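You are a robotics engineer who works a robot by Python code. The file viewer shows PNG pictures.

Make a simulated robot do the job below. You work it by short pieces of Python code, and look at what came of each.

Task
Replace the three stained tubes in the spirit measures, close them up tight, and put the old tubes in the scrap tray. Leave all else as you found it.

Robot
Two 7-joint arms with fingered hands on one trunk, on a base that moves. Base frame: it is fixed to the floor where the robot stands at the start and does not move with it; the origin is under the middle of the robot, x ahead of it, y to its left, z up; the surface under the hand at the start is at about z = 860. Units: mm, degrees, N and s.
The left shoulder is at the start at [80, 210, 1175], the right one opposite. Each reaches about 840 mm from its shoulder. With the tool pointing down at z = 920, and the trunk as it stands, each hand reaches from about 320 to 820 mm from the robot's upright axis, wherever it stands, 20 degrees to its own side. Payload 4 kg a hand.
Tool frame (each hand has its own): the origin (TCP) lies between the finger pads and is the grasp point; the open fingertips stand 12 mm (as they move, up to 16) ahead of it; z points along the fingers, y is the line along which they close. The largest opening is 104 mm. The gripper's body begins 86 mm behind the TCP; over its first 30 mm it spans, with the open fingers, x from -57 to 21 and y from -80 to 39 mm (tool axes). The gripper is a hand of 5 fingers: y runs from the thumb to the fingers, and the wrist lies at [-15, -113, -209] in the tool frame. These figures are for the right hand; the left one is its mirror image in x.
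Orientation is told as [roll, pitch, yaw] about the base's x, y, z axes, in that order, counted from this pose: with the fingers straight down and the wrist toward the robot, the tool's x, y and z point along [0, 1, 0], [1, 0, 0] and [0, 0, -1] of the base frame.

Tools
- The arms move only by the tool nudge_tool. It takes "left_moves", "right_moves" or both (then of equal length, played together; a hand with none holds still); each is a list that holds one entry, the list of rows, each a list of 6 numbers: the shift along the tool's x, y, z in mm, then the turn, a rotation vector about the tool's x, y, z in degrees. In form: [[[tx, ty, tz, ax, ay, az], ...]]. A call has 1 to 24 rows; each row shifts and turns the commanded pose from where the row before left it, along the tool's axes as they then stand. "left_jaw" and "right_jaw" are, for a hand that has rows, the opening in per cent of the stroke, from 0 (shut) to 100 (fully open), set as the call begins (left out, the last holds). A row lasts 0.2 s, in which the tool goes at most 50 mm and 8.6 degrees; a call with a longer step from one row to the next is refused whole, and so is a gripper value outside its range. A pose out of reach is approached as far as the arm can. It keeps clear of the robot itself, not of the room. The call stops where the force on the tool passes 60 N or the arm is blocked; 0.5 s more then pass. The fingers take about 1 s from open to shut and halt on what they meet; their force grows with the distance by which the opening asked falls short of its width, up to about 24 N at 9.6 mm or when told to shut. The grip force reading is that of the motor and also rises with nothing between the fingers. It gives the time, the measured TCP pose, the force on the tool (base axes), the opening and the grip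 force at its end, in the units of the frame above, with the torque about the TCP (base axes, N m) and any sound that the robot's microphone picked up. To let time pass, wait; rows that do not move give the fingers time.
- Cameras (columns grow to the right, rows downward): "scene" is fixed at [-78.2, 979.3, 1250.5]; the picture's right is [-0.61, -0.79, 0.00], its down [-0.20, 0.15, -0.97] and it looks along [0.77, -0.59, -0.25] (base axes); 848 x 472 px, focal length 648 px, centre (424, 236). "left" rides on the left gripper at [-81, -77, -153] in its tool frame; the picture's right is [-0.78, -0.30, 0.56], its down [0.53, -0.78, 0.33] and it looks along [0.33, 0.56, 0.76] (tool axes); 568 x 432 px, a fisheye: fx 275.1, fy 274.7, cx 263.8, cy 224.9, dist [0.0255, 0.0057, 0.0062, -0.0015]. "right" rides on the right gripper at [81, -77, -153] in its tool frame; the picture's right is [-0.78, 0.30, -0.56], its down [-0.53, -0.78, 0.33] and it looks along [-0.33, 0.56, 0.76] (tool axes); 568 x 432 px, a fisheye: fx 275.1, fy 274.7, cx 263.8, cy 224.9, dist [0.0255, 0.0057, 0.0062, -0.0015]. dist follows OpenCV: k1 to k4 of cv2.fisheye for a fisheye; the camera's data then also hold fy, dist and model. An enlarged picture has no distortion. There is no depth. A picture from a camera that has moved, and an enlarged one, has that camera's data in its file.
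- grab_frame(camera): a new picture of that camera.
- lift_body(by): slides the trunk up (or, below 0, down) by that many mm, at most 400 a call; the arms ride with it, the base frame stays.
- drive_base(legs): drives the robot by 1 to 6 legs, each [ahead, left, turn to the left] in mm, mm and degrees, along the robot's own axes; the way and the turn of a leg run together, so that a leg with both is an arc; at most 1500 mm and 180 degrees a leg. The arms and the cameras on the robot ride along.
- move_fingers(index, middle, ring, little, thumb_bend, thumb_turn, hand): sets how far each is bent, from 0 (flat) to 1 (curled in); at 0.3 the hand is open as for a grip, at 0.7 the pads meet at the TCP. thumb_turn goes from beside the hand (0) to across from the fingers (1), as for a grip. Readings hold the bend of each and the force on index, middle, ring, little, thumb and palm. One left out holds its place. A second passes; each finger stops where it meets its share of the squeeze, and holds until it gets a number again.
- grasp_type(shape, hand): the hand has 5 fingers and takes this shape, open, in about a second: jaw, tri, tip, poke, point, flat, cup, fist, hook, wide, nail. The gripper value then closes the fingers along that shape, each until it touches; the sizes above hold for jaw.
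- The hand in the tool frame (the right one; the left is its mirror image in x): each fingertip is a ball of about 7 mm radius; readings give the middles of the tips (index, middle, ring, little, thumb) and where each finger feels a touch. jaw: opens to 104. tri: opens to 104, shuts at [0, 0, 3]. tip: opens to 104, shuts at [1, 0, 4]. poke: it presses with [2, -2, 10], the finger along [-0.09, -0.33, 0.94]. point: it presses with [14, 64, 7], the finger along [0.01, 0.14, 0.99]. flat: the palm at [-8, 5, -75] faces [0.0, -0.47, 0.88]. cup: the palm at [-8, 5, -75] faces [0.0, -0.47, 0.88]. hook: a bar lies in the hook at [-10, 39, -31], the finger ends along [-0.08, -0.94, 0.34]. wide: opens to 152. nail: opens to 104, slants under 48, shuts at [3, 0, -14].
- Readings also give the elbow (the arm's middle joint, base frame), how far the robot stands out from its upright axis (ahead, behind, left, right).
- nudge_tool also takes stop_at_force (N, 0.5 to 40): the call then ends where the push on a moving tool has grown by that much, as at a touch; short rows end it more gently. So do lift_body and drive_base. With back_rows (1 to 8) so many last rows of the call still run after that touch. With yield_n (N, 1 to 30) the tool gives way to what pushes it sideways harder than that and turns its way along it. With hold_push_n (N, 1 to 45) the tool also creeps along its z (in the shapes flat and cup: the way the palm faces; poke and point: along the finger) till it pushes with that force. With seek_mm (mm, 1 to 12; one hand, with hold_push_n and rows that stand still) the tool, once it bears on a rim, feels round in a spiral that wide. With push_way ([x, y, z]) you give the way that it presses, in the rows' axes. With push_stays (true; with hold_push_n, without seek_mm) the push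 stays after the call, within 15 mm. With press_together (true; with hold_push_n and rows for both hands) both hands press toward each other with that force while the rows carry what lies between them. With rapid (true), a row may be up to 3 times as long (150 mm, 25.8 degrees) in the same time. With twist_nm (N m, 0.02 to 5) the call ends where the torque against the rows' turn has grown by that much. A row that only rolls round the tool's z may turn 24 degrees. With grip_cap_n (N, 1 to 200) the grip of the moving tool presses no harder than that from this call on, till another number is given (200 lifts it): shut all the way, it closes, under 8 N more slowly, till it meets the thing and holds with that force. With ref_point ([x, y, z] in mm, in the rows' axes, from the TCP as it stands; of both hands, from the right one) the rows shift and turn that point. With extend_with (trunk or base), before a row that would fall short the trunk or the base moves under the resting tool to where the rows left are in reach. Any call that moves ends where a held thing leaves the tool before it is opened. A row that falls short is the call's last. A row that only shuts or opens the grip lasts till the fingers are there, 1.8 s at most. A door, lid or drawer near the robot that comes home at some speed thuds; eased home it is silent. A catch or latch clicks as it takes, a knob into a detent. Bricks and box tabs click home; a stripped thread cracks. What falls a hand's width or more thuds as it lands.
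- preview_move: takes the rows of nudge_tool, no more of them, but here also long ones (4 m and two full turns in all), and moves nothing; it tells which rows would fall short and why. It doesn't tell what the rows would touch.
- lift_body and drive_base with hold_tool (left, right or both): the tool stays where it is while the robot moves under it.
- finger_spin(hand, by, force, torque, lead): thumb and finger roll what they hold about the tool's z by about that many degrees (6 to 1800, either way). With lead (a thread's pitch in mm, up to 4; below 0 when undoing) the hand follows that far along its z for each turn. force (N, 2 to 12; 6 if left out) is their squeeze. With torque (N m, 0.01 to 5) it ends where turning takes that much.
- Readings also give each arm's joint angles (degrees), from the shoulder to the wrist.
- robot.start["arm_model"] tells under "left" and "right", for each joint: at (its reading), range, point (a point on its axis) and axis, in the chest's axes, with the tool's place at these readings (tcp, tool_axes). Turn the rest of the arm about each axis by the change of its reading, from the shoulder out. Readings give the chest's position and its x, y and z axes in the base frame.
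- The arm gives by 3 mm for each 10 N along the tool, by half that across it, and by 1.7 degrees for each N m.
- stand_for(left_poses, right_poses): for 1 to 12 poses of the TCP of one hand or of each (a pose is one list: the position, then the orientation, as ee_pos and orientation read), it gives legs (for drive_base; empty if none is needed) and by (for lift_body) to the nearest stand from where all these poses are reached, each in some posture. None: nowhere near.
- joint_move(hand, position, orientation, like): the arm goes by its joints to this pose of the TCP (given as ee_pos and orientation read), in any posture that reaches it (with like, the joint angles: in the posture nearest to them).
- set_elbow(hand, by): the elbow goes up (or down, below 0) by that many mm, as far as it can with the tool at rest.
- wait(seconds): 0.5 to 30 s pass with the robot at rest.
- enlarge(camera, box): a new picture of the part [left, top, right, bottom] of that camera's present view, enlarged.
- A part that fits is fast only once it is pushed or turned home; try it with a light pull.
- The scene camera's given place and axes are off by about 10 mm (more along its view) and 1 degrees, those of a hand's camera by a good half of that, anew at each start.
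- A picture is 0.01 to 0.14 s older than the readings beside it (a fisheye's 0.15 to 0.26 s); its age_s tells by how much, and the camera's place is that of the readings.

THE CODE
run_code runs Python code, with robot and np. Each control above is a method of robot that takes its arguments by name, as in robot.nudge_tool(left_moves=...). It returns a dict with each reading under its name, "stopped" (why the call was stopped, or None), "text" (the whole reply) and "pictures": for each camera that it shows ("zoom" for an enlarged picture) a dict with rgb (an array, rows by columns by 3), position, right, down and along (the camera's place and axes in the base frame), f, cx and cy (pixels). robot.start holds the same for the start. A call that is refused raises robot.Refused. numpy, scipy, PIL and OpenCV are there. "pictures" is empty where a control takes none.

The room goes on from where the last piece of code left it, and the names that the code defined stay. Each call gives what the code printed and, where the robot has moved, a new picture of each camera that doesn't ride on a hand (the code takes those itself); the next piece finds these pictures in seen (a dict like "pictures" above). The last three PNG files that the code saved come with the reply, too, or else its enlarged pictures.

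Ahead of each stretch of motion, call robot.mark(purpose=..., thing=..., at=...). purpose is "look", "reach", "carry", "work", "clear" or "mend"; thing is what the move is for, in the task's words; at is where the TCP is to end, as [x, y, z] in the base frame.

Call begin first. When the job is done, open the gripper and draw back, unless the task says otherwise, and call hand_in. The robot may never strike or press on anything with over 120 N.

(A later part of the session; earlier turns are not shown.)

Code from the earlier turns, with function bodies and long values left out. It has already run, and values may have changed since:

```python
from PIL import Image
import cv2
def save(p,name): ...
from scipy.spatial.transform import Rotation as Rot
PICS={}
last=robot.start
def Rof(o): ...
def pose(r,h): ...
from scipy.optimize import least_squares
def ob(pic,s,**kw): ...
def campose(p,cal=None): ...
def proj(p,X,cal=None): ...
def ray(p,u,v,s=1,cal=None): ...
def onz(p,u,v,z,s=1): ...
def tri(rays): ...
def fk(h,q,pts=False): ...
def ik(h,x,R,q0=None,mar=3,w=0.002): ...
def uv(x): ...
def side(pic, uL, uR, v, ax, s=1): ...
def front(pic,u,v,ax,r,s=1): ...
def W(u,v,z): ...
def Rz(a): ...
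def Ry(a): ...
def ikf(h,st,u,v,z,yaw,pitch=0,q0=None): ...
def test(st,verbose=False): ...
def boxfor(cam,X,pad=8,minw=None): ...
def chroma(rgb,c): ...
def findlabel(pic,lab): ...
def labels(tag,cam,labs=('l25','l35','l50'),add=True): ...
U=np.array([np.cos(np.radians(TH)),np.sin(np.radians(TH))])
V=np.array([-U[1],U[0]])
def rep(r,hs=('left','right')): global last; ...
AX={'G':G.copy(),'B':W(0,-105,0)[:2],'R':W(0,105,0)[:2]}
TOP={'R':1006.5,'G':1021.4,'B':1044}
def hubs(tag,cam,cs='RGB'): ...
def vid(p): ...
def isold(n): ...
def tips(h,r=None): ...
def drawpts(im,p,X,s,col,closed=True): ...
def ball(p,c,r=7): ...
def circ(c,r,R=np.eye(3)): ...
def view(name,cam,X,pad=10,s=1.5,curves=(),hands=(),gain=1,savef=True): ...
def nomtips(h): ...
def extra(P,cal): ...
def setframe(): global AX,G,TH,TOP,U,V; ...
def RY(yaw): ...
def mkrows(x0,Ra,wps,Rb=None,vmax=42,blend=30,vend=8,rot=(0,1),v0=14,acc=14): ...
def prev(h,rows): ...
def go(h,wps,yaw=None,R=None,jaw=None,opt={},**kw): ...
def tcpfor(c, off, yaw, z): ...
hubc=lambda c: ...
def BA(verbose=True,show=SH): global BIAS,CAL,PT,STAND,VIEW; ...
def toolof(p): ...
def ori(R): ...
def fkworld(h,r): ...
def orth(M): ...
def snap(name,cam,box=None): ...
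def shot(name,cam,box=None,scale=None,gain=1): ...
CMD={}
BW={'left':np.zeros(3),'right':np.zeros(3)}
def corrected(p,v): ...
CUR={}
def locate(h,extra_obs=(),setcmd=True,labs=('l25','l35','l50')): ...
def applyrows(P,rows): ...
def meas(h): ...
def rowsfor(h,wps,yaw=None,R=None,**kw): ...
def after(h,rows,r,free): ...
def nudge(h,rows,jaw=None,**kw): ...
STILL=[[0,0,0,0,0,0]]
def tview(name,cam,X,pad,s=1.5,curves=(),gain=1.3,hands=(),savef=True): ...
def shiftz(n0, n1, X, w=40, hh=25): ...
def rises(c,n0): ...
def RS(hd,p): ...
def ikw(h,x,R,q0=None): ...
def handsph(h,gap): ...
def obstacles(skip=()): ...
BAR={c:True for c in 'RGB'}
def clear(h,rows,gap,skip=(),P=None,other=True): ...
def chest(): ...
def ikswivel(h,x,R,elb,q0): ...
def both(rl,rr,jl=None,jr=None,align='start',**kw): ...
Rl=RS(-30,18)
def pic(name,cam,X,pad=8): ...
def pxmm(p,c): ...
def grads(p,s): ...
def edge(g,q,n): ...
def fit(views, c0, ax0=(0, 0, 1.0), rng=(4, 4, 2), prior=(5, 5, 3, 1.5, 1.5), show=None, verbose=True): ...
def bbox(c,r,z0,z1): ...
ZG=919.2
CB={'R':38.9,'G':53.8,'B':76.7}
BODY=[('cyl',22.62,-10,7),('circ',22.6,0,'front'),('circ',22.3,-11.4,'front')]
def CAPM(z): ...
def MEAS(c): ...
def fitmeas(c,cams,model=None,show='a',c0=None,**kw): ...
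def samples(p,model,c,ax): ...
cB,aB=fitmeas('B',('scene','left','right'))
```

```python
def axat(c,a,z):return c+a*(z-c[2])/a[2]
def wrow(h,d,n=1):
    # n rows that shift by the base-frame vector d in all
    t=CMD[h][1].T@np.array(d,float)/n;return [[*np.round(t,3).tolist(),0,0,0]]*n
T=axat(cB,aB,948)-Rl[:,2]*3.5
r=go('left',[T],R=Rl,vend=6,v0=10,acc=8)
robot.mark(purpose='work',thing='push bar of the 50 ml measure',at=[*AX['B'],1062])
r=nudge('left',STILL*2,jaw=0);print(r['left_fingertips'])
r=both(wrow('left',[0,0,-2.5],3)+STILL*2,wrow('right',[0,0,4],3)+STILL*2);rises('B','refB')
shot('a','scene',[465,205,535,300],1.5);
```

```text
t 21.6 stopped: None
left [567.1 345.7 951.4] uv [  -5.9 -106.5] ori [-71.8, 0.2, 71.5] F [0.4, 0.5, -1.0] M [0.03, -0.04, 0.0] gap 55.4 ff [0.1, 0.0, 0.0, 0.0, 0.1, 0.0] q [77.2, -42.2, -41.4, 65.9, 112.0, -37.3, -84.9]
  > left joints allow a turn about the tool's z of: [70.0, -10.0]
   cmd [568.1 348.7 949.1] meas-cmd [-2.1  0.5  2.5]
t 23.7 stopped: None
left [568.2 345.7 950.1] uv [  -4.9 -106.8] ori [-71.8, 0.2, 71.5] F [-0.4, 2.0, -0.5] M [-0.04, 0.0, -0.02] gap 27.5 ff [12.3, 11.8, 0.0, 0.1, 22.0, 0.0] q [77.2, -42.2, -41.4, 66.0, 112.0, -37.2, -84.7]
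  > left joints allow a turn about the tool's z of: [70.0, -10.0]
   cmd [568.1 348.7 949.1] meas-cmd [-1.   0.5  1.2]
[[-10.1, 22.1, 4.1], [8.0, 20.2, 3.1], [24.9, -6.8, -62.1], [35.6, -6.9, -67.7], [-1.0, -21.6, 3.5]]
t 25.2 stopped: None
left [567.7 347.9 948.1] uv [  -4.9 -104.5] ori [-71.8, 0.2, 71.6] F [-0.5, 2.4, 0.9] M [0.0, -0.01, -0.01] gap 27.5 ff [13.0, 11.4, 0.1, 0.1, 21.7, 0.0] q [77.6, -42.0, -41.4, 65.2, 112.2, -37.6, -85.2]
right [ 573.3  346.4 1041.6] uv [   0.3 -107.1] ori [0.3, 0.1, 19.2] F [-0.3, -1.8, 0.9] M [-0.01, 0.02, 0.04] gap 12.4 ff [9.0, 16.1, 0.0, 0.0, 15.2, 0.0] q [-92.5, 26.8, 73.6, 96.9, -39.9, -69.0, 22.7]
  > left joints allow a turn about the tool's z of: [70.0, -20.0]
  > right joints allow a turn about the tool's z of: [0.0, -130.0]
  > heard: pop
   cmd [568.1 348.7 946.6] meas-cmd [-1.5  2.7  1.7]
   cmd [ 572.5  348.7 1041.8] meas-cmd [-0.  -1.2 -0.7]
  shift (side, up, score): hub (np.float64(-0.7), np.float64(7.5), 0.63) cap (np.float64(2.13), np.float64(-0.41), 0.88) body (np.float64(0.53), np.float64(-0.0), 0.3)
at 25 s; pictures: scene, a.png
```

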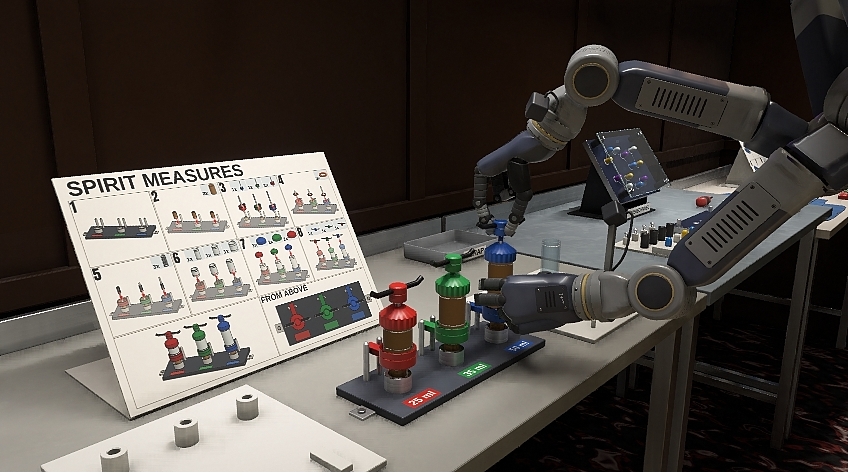

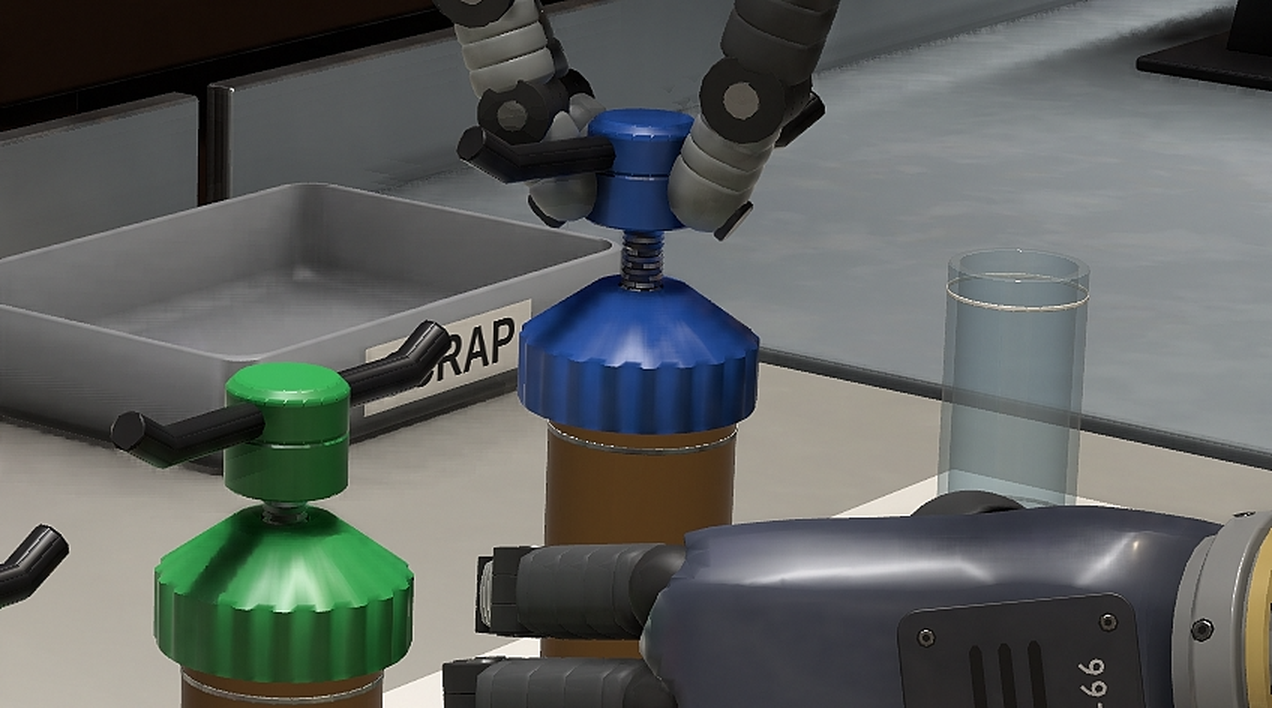

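```python
r=nudge('right',wrow('right',[0,0,4],1)+wrow('right',[0,0,18],2))
xt,Rt=locate('right',setcmd=False)
HUB=[('cyl',10.75,1,16),('circ',10.75,9.7,'front'),('circ',10.5,0,'front'),('circ',8.7,18.5,'all')]
def fithub(c0,cams=('scene','left','right'),show='a',**kw):
    X=bbox(c0,16,c0[2]-8,c0[2]+24)
    return fit([(pic('h'+k,k,X,10),HUB) for k in cams],c0,show=show,prior=(5,5,3,4,4),**kw)
c,a=fithub(xt+[0,0,-12.5],cams=('scene','right'))
print('hub bottom in tool',Rt.T@(c-xt),'axis',np.degrees(Rt.T@a)[:2])
shot('b','scene',[465,195,535,270],1.5);shot('c','left',scale=2);
```

```text
t 26.2 stopped: None
right [ 574.1  347.1 1063.4] uv [   1.2 -106.6] ori [0.4, 0.0, 19.3] F [0.1, 0.3, -0.9] M [-0.03, 0.01, -0.04] gap 12.6 ff [8.9, 16.0, 0.0, 0.0, 14.9, 0.1] q [-89.3, 26.8, 68.3, 99.3, -39.5, -73.4, 22.1]
  > right joints allow a turn about the tool's z of: [0.0, -120.0]
   cmd [ 572.5  348.7 1063.8] meas-cmd [ 0.8 -0.5 -0.9]
locate right ['l25', 'l35'] rms 0.01 corr [-0.37, 1.5, -4.1, -0.04, -0.02, -0.03] sd [0.59, 0.47, 0.72] true [ 572.8  348.3 1059.4] uv [   0.2 -105.2] ori [ 0.2  0.1 19.3] minus cmd [ 0.3 -0.4 -4.4]
fit [ 576.   345.4 1049.6] uv [2.69, -108.68] lean(u,v) deg [1.95, 2.04] inl [0.33, 0.54]
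hub bottom in tool [-3.9  2.   9.8] axis [2.  2.1]
at 26 s; pictures: scene, a.png, b.png, c.png
```

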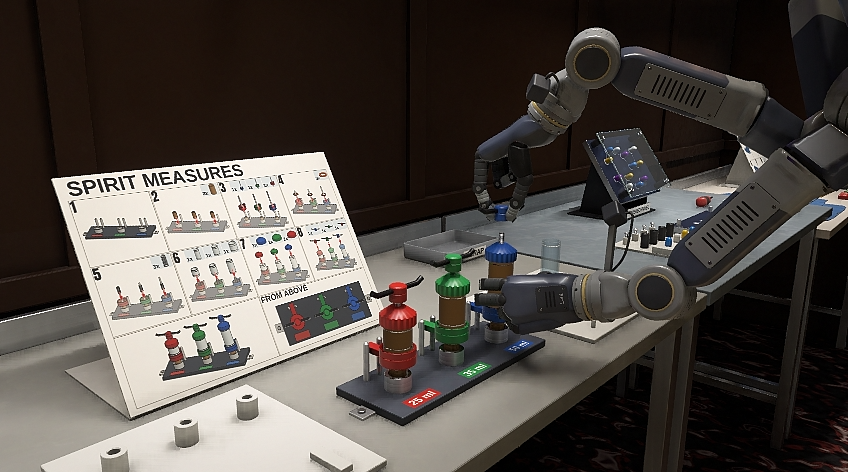

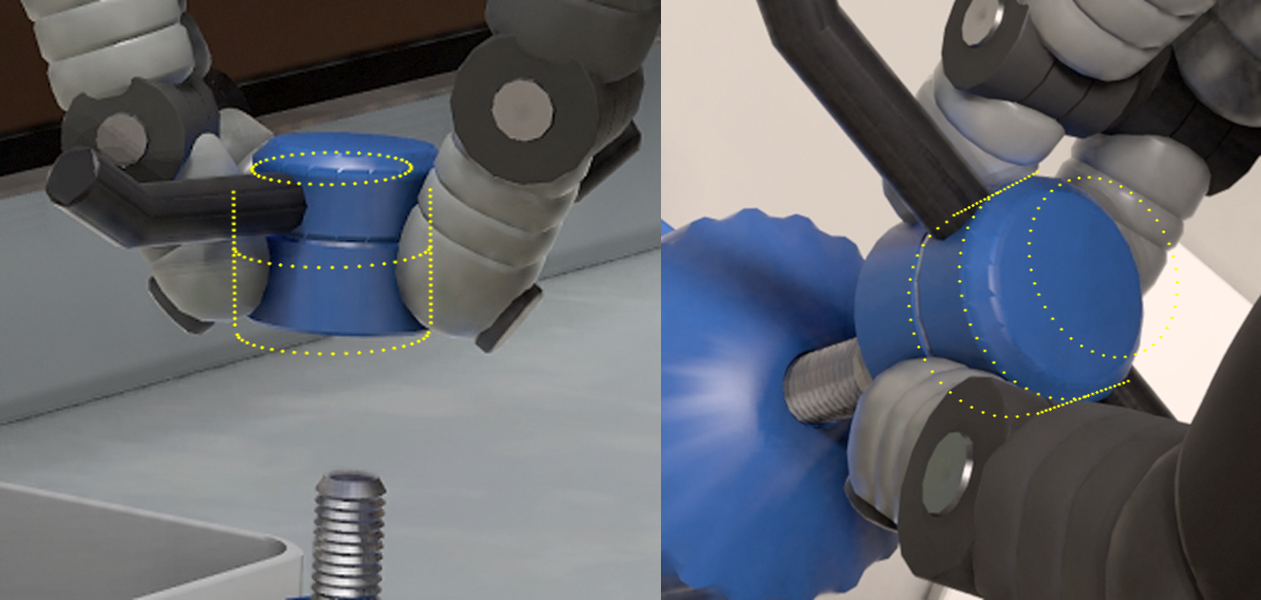

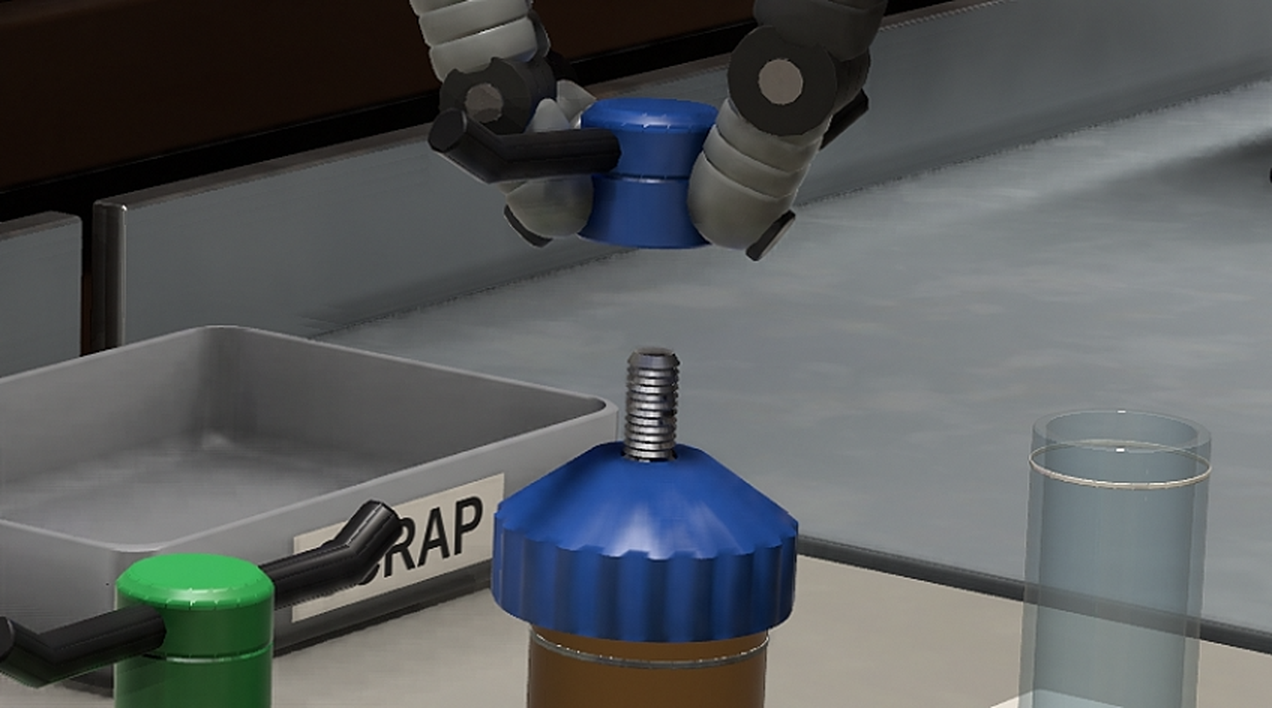

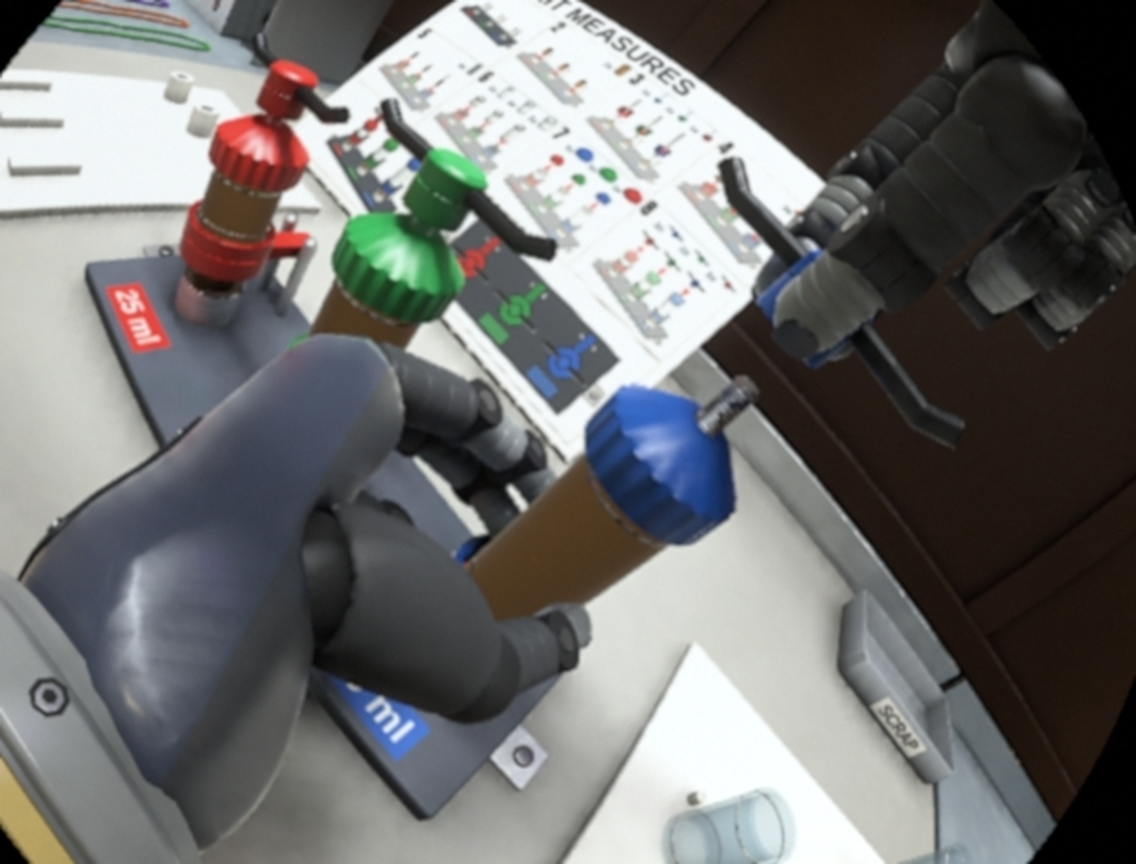

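```python
xt,Rt=locate('right',setcmd=False)
HUB=[('circ',10.75,9.7,(-35,35)),('circ',10.5,0,(-50,50)),('circ',10.6,17,'back'),('circ',10.75,16.8,(-50,50))]
c,a=fithub(xt+[0,0,-10.5],cams=('scene','right'),rng=(3,3,3))
print('hub bottom in tool',Rt.T@(c-xt),'axis',np.degrees(Rt.T@a)[:2],last['right_fingertips'])
p=pic('t','scene',bbox(AX['B'],10,1015,1040));
STEM=[('cyl',3.8,-12,-2),('circ',2.7,0,'back')]
fit([(p,STEM),(pic('t2','left',bbox(AX['B'],10,1015,1040)),STEM)],[*AX['B'],1035],rng=(4,4,2),show='b');
```

```text
locate right ['l25', 'l35'] rms 0.02 corr [-0.29, 1.42, -4.31, -0.01, -0.0, -0.03] sd [0.59, 0.46, 0.71] true [ 572.9  348.2 1059.2] uv [   0.3 -105.2] ori [ 0.3  0.1 19.3] minus cmd [ 0.4 -0.5 -4.6]
fit [ 573.6  346.6 1052. ] uv [0.57, -106.96] lean(u,v) deg [1.51, -2.53] inl [0.83, 0.45]
hub bottom in tool [-1.8  0.1  7.2] axis [-2.4  1.1] [[8.8, 9.9, 3.6], [-9.3, 11.3, 3.6], [-25.1, -4.1, -65.7], [-37.1, -5.6, -69.6], [0.8, -15.7, 1.4]]
fit [ 568.8  348.6 1033.9] uv [-3.67, -104.06] lean(u,v) deg [0.3, -0.14] inl [0.98, 0.6]
at 26 s; pictures: a.png, b.png
```

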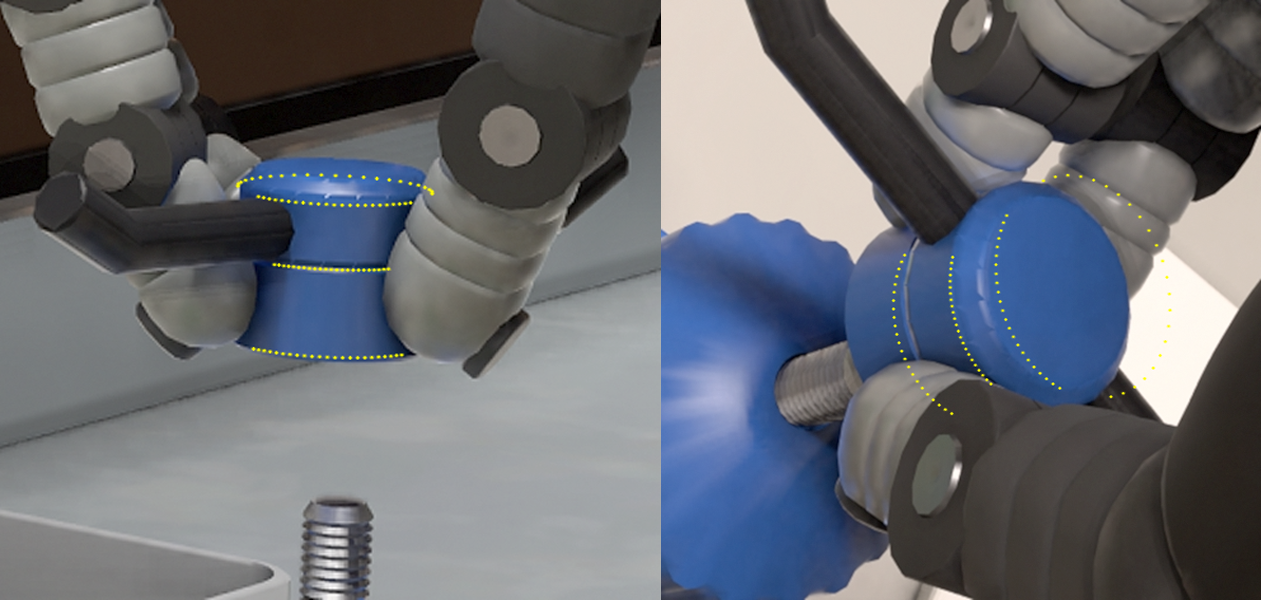

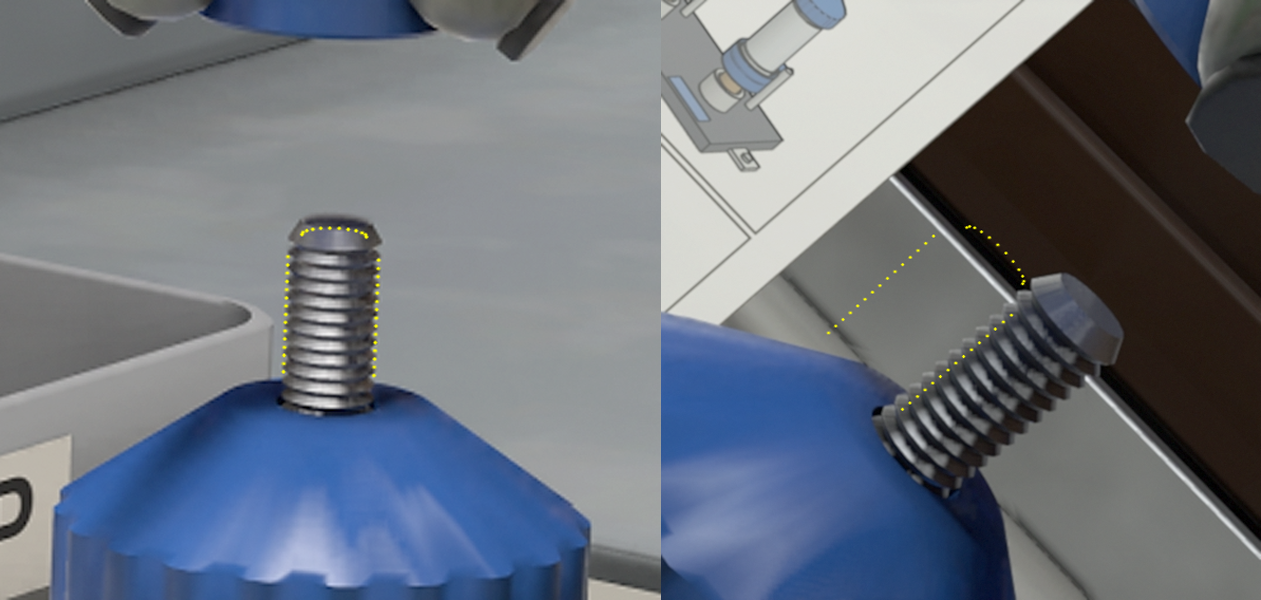

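```python
BAR['B']=False
PARK={'B':W(5,-385,0)[:2],'G':W(112,-318,0)[:2],'R':W(112,-226,0)[:2]}
ZP=868.8
xl=CMD['left'][0];TG=np.array([550.9,451.2,947])-Rl[:,2]*3.5
rl=STILL+rowsfor('left',[xl-Rl[:,2]*72,TG-Rl[:,2]*72,TG],R=Rl,blend=28,vmax=30,v0=10,acc=10,vend=6)
xr=CMD['right'][0];P=np.array([*PARK['B'],ZP+11.5])
rr=rowsfor('right',[W(0,-200,1075),P+[0,0,130],P+[0,0,12]],8,blend=[60,90],vmax=44)
print(len(rl),len(rr));clear('left',rl,56);clear('right',rr,22,skip='B')
print(robot.preview_move(left_moves=[rl+STILL*max(0,len(rr)-len(rl))],right_moves=[rr+STILL*max(0,len(rl)-len(rr))])['text'][:300])
```

```text
12 12
clear {'R': 10, 'Rstem': 22, 'Rbar': 19, 'G': 3, 'Gstem': 23, 'Gbar': 35, 'B': 2, 'Gpin': 28, 'Bpin': 27, 'bench': 36}
clear {'tT': 40, 'bench': 5}
left hand would fall short: row 4 (row 4: the arm would meet the robot's body; short by 17.0 mm and 0.0 degrees; another posture of the arm reaches the last pose; with extend_with the robot looks for a place from which the rows are in reach)
left fingertips at the last pose, as now bent (base frame)
at 26 s; pictures: scene
```

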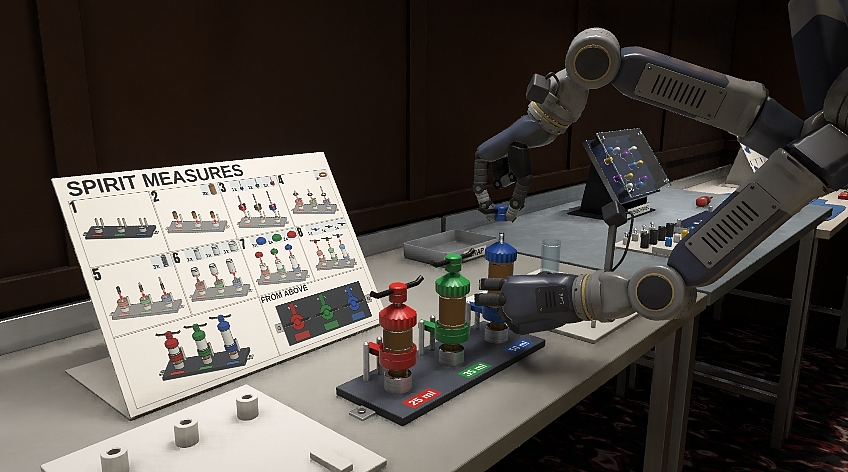

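```python
print(uv(np.array(last['left_elbow'])),last['left_elbow'])
def pv(rl=None,rr=None):
    n=max(len(rl or []),len(rr or []));a={}
    if rl:a['left_moves']=[rl+STILL*(n-len(rl))]
    if rr:a['right_moves']=[rr+STILL*(n-len(rr))]
    t=robot.preview_move(**a)['text'];print('   preview:',' | '.join(l[:170] for l in t.split('\n') if 'fingertips' not in l));return 'every row' in t
for back,vm,up,R2 in((72,20,0,Rl),(72,14,0,Rl),(62,20,0,Rl),(68,22,-15,Rl),(68,22,20,Rl),(68,22,0,RS(-30,10)),(68,22,0,RS(-33,24))):
    rl=STILL+rowsfor('left',[xl-Rl[:,2]*back+[0,0,up],TG-Rl[:,2]*back+[0,0,up],TG],R=R2,blend=24,vmax=vm,v0=10,acc=8,vend=6)
    print(back,vm,up,len(rl));clear('left',rl,56);pv(rl)
```

```text
[-421.1 -195.8] [178.4, 174.8, 1223.8]
72 20 0 15
clear {'R': 10, 'Rstem': 22, 'Rbar': 19, 'G': 3, 'Gstem': 23, 'Gbar': 35, 'B': 2, 'Gpin': 28, 'Bpin': 27, 'bench': 36}
   preview: left hand would fall short: row 4 (row 4: the arm would meet the robot's body; short by 9.0 mm and 0.0 degrees; another posture of the arm reaches the last pose; with ext
72 14 0 19
clear {'R': 10, 'Rstem': 22, 'Rbar': 19, 'G': 3, 'Gstem': 23, 'Gbar': 35, 'B': 2, 'Gpin': 28, 'Bpin': 27, 'bench': 36}
   preview: left hand would fall short: row 4 (row 4: the arm would meet the robot's body; short by 6.0 mm and 0.0 degrees; another posture of the arm reaches the last pose; with ext
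62 20 0 14
clear {'R': 10, 'Rstem': 22, 'Rbar': 19, 'G': 1, 'Gstem': 17, 'Gbar': 35, 'B': 2, 'Gpin': 28, 'Bpin': 27, 'bench': 36}
   preview: left hand would fall short: row 4 (row 4: the arm would meet the robot's body; short by 9.0 mm and 0.0 degrees; another posture of the arm reaches the last pose; with ext
68 22 -15 13
clear {'R': 10, 'Rstem': 23, 'Rbar': 19, 'G': 3, 'Gstem': 28, 'Gbar': 35, 'B': 2, 'Gpin': 28, 'Bpin': 27, 'bench': 36}
   preview: every row is in reach
68 22 20 14
clear {'R': 10, 'Rstem': 22, 'Rbar': 15, 'G': 3, 'Gstem': 17, 'Gbar': 26, 'B': 2, 'Gpin': 28, 'Bpin': 27, 'bench': 36}
   preview: left hand would fall short: row 4 (row 4: the arm would meet the robot's body; short by 21.0 mm and 0.0 degrees; another posture of the arm reaches the last pose; with ex
68 22 0 14
clear {'R': 10, 'Rstem': 22, 'Rbar': 23, 'G': 3, 'Gstem': 21, 'Gbar': 35, 'B': 2, 'Gpin': 27, 'Bpin': 27, 'bench': 28}
   preview: left hand would fall short: row 4 (row 4: the arm would meet the robot's body; short by 7.0 mm and 0.0 degrees; another posture of the arm reaches the last pose; with ext
68 22 0 14
clear {'R': 8, 'Rstem': 21, 'Rbar': 14, 'G': 3, 'Gstem': 19, 'Gbar': 29, 'B': 2, 'Gpin': 27, 'Bpin': 27, 'bench': 36}
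   preview: left hand would fall short: row 4 (row 4: the arm would meet the robot's body; short by 17.0 mm and 1.0 degrees; another posture of the arm reaches the last pose; with ex
at 26 s; pictures: scene
```

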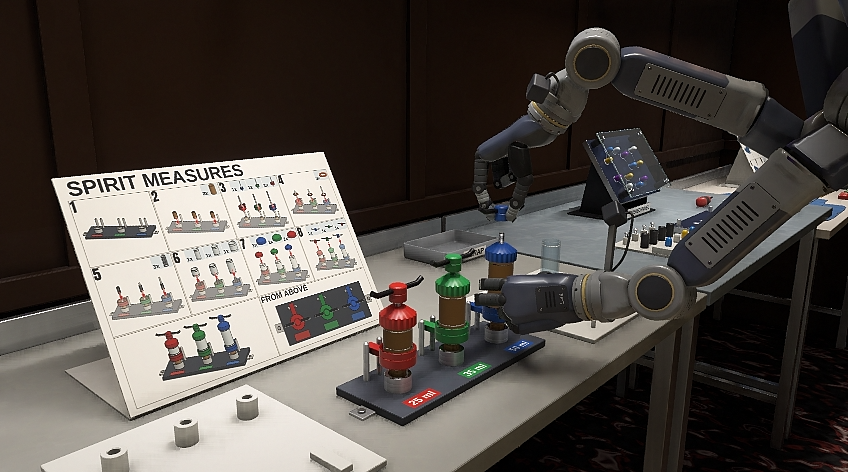

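```python
rl=STILL+rowsfor('left',[xl-Rl[:,2]*76+[0,0,-19],TG-Rl[:,2]*76+[0,0,-19],TG],R=Rl,blend=24,vmax=24,v0=10,acc=8,vend=6)
clear('left',rl,56)
if pv(rl,rr):
    robot.mark(purpose='carry',thing='push bar of the 50 ml measure',at=P.tolist())
    r=both(rl,rr,jl=54,align=('start','end'))
    r=nudge('right',wrow('right',[0,0,-18],6),stop_at_force=2.5)
    shot('a','scene',[560,255,680,335],1.5);shot('b','right',scale=2)
```

```text
clear {'R': 10, 'Rstem': 23, 'Rbar': 19, 'G': 3, 'Gstem': 29, 'Gbar': 35, 'B': 2, 'Gpin': 28, 'Bpin': 27, 'bench': 36}
   preview: left hand would fall short: row 4 (row 4: the arm would meet the robot's body; short by 9.0 mm and 0.0 degrees; another posture of the arm reaches the last pose; with ext
at 26 s; pictures: scene
```

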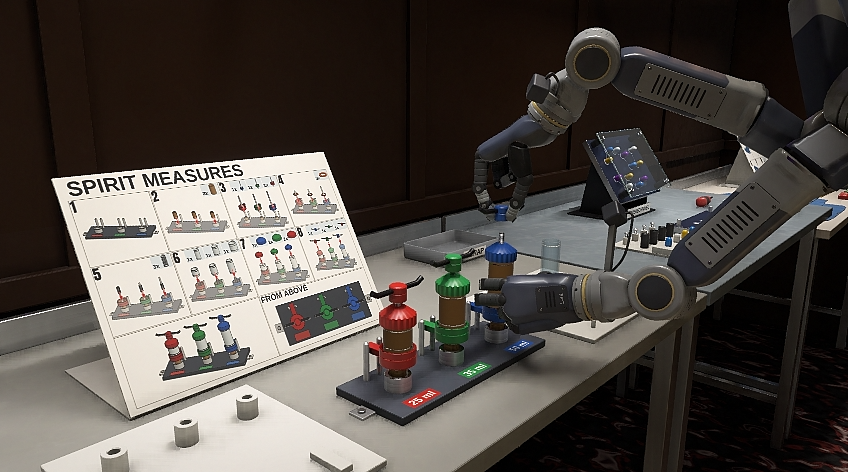

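```python
good=[]
for back,vm,up,R2 in((70,22,-15,Rl),(70,20,-24,Rl),(74,18,-24,Rl),(72,22,-24,RS(-28,18)),(72,22,-20,RS(-28,12)),(68,22,-15,Rl)):
    rl=STILL+rowsfor('left',[xl-Rl[:,2]*back+[0,0,up],TG-Rl[:,2]*back+[0,0,up],TG],R=R2,blend=24,vmax=vm,v0=10,acc=8,vend=6)
    print(back,vm,up,len(rl));clear('left',rl,56)
    if pv(rl,STILL*(len(rl)-len(rr))+rr):good.append(rl)
```

```text
70 22 -15 14
clear {'R': 10, 'Rstem': 22, 'Rbar': 19, 'G': 3, 'Gstem': 29, 'Gbar': 35, 'B': 2, 'Gpin': 28, 'Bpin': 27, 'bench': 36}
   preview: left hand would fall short: row 4 (row 4: the arm would meet the robot's body; short by 10.0 mm and 0.0 degrees; another posture of the arm reaches the last pose; with ex
70 20 -24 14
clear {'R': 10, 'Rstem': 23, 'Rbar': 19, 'G': 3, 'Gstem': 30, 'Gbar': 35, 'B': 2, 'Gpin': 28, 'Bpin': 27, 'bench': 34}
   preview: every row is in reach
74 18 -24 16
clear {'R': 10, 'Rstem': 23, 'Rbar': 19, 'G': 3, 'Gstem': 30, 'Gbar': 35, 'B': 2, 'Gpin': 28, 'Bpin': 27, 'bench': 35}
   preview: every row is in reach
72 22 -24 14
clear {'R': 11, 'Rstem': 24, 'Rbar': 20, 'G': 3, 'Gstem': 30, 'Gbar': 35, 'B': 2, 'Gpin': 29, 'Bpin': 27, 'bench': 34}
   preview: every row is in reach
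72 22 -20 14
clear {'R': 11, 'Rstem': 24, 'Rbar': 24, 'G': 3, 'Gstem': 30, 'Gbar': 35, 'B': 2, 'Gpin': 28, 'Bpin': 27, 'bench': 30}
   preview: every row is in reach
68 22 -15 13
clear {'R': 10, 'Rstem': 23, 'Rbar': 19, 'G': 3, 'Gstem': 28, 'Gbar': 35, 'B': 2, 'Gpin': 28, 'Bpin': 27, 'bench': 36}
   preview: every row is in reach
at 26 s; pictures: scene
```

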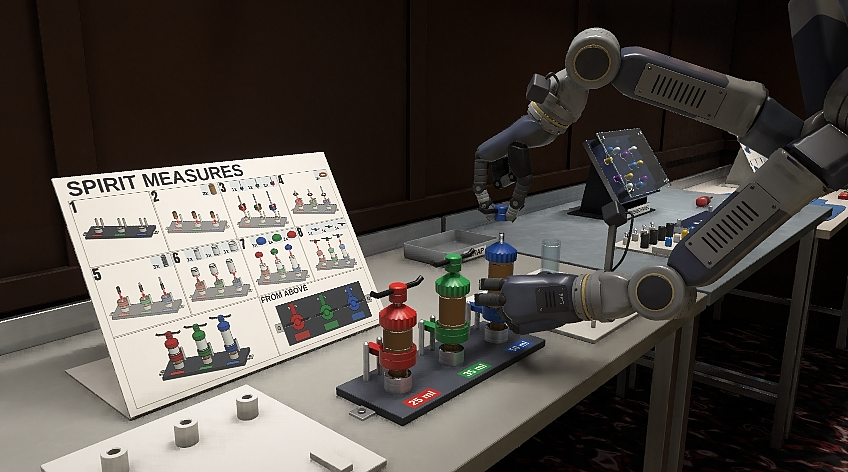

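```python
rl=good[2];Rl=RS(-28,18)
robot.mark(purpose='carry',thing='push bar of the 50 ml measure',at=P.tolist())
r=both(rl,rr,jl=54,align=('start','end'))
r=nudge('right',wrow('right',[0,0,-18],6),stop_at_force=2.5)
shot('a','scene',[560,255,680,335],1.5);shot('b','right',scale=2);
```

```text
t 31.0 stopped: None
left [549.  449.4 949.5] uv [-2.8 -1.3] ori [-71.9, 0.3, 73.6] F [-0.7, 0.4, 0.2] M [-0.01, 0.01, 0.02] gap 56.3 ff [0.1, 0.1, 0.0, 0.1, 0.0, 0.1] q [78.3, -31.8, -41.7, 70.0, 103.3, -35.5, -64.8]
right [632.6  74.3 887.9] uv [   3.7 -385.6] ori [0.4, -0.1, 19.3] F [0.6, 0.0, 0.4] M [0.0, 0.02, 0.02] gap 13.3 ff [10.9, 20.9, 0.0, 0.0, 14.2, 0.0] q [-65.2, -34.0, 46.2, 91.0, 3.5, -35.0, 36.3]
  > left joints allow a turn about the tool's z of: [50.0, -10.0]
  > right joints allow a turn about the tool's z of: [200.0, -40.0]
   cmd [547.7 452.2 948.1] meas-cmd [0.2 0.7 1.6]
   cmd [633.8  75.1 892.3] meas-cmd [-1.9  0.4 -8.7]
t 32.5 stopped: stopped in row 5 (right hand): the force on the tool changed by as much as was asked; the commanded pose now lies on the row's line, as far along as the tool got
right [633.   73.3 880.2] uv [   3.8 -386.6] ori [0.4, 0.0, 19.3] F [0.3, 0.5, 0.2] M [-0.03, -0.01, -0.01] gap 12.7 ff [8.2, 14.1, 0.0, 0.0, 15.8, 0.1] q [-65.3, -33.1, 46.3, 89.0, 3.1, -33.6, 36.0]
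  > right joints allow a turn about the tool's z of: [200.0, -40.0]
  > stopped in row 5 (right hand): the force on the tool changed by as much as was asked; the commanded pose now lies on the row's line, as far along as the tool got
   cmd [632.3  74.6 875.9] meas-cmd [0. 0. 0.]
at 33 s; pictures: scene, a.png, b.png
```

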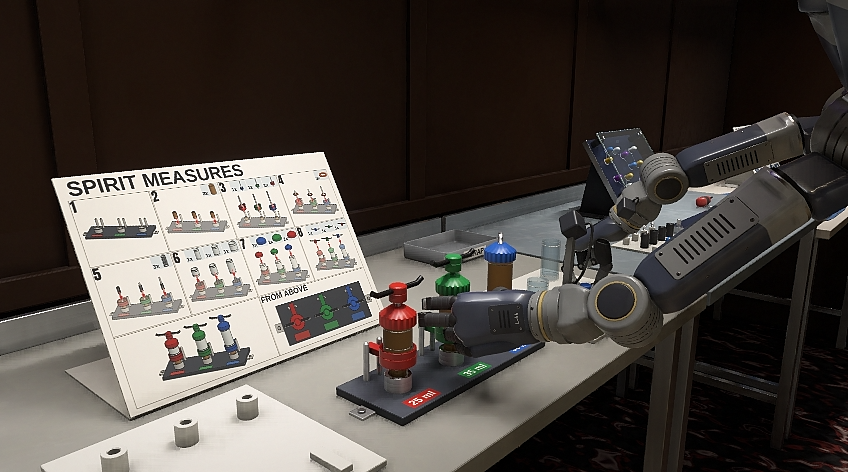

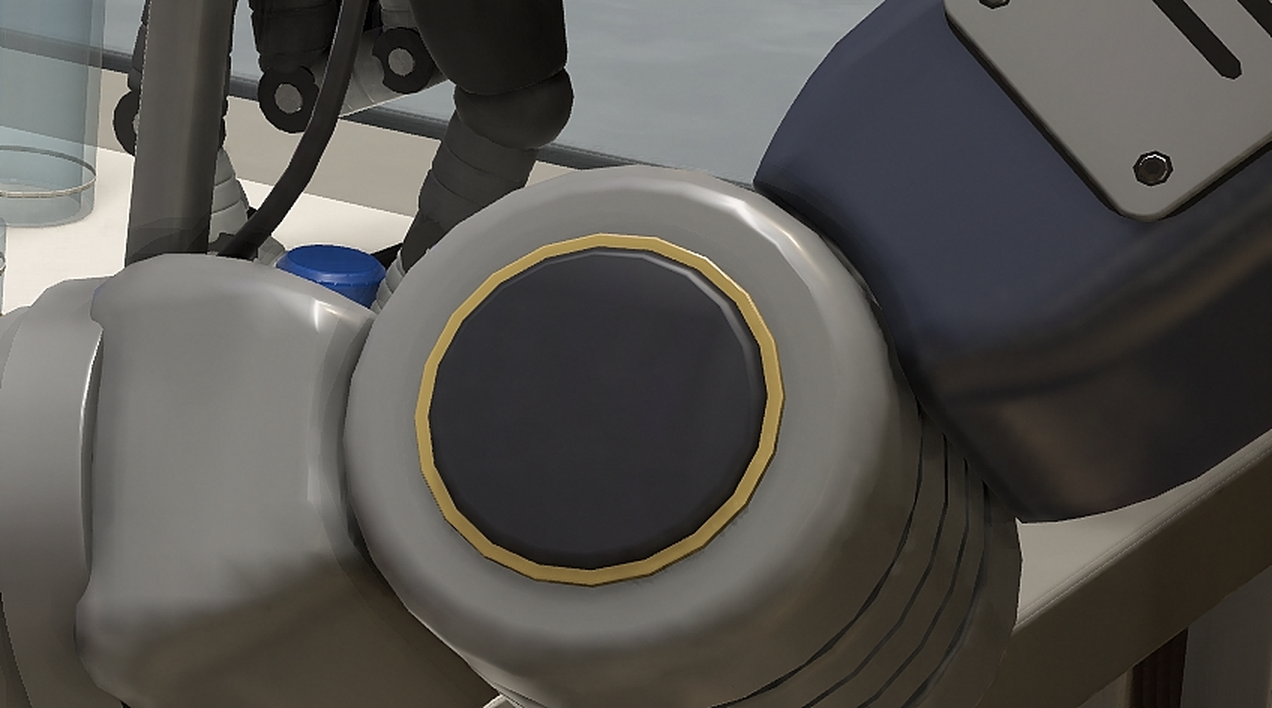

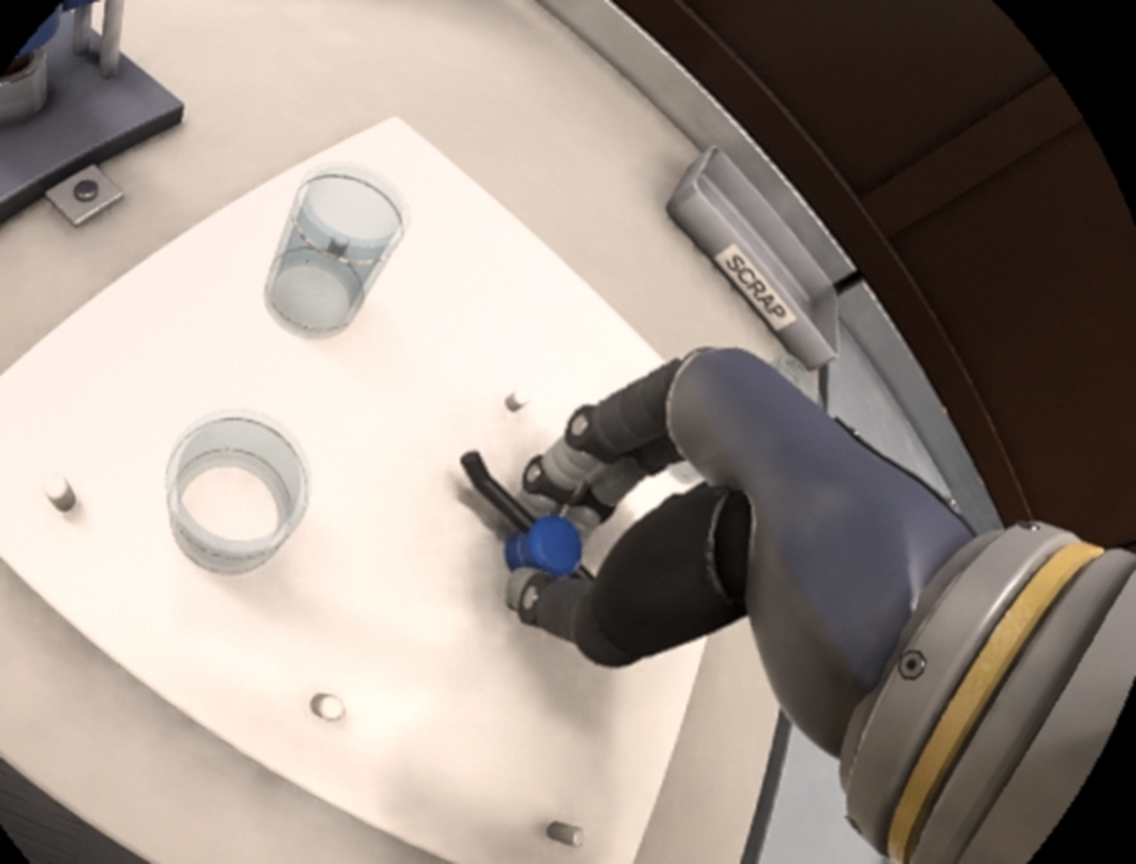

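```python
BW['right']=np.array([-0.5,1.3,-0.3]);CMD['right']=(meas('right')[0],CMD['right'][1])
PLACED={'B':(np.array(last['right_ee_pos']),np.array(last['right_orientation']))}
x=CMD['right'][0];T=np.array([550.9,451.2,TOP['G']+14])
rr=STILL+wrow('right',[0,0,1.5])
P0=applyrows(CMD['right'],rr)
rr+=mkrows(P0[0],P0[1],[x+[0,0,150],W(0,-150,1095),T+[0,0,55],T],RY(8),blend=[100,70,45],v0=8,vmax=46)+STILL*2
print(len(rr));clear('right',rr,44,skip='');pv(None,rr)
robot.mark(purpose='reach',thing='push bar of the 35 ml measure',at=(T-[0,0,19]).tolist())
r=nudge('right',rr,jaw=42)
locate('right');shot('b','right',scale=2);shot('a','left',scale=2);
```

```text
20
clear {'G': 31, 'Gstem': 16, 'Gbar': 15, 'tT': 40, 'bench': -7}
   preview: every row is in reach
t 37.8 stopped: None
right [ 551.8  450.8 1035.1] uv [ 0.2 -0.5] ori [0.1, -0.1, 19.7] F [-0.6, -0.5, 0.1] M [0.0, 0.01, 0.01] gap 44.3 ff [0.0, 0.0, 0.0, 0.0, 0.1, 0.1] q [-74.2, 33.2, 44.1, 75.6, -46.0, -70.6, 40.2]
  > right joints allow a turn about the tool's z of: [10.0, -160.0]
   cmd [ 550.9  451.2 1034.8] meas-cmd [0.4 0.9 0. ]
locate right ['l25', 'l50'] rms 0.01 corr [-0.29, -0.54, 0.01, -0.04, -0.01, 0.02] sd [0.48, 0.41, 0.26] true [ 551.   451.3 1035.4] uv [-0.5  0.1] ori [-0.  -0.1 19.6] minus cmd [0.1 0.1 0.6]
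at 38 s; pictures: scene, b.png, a.png
```

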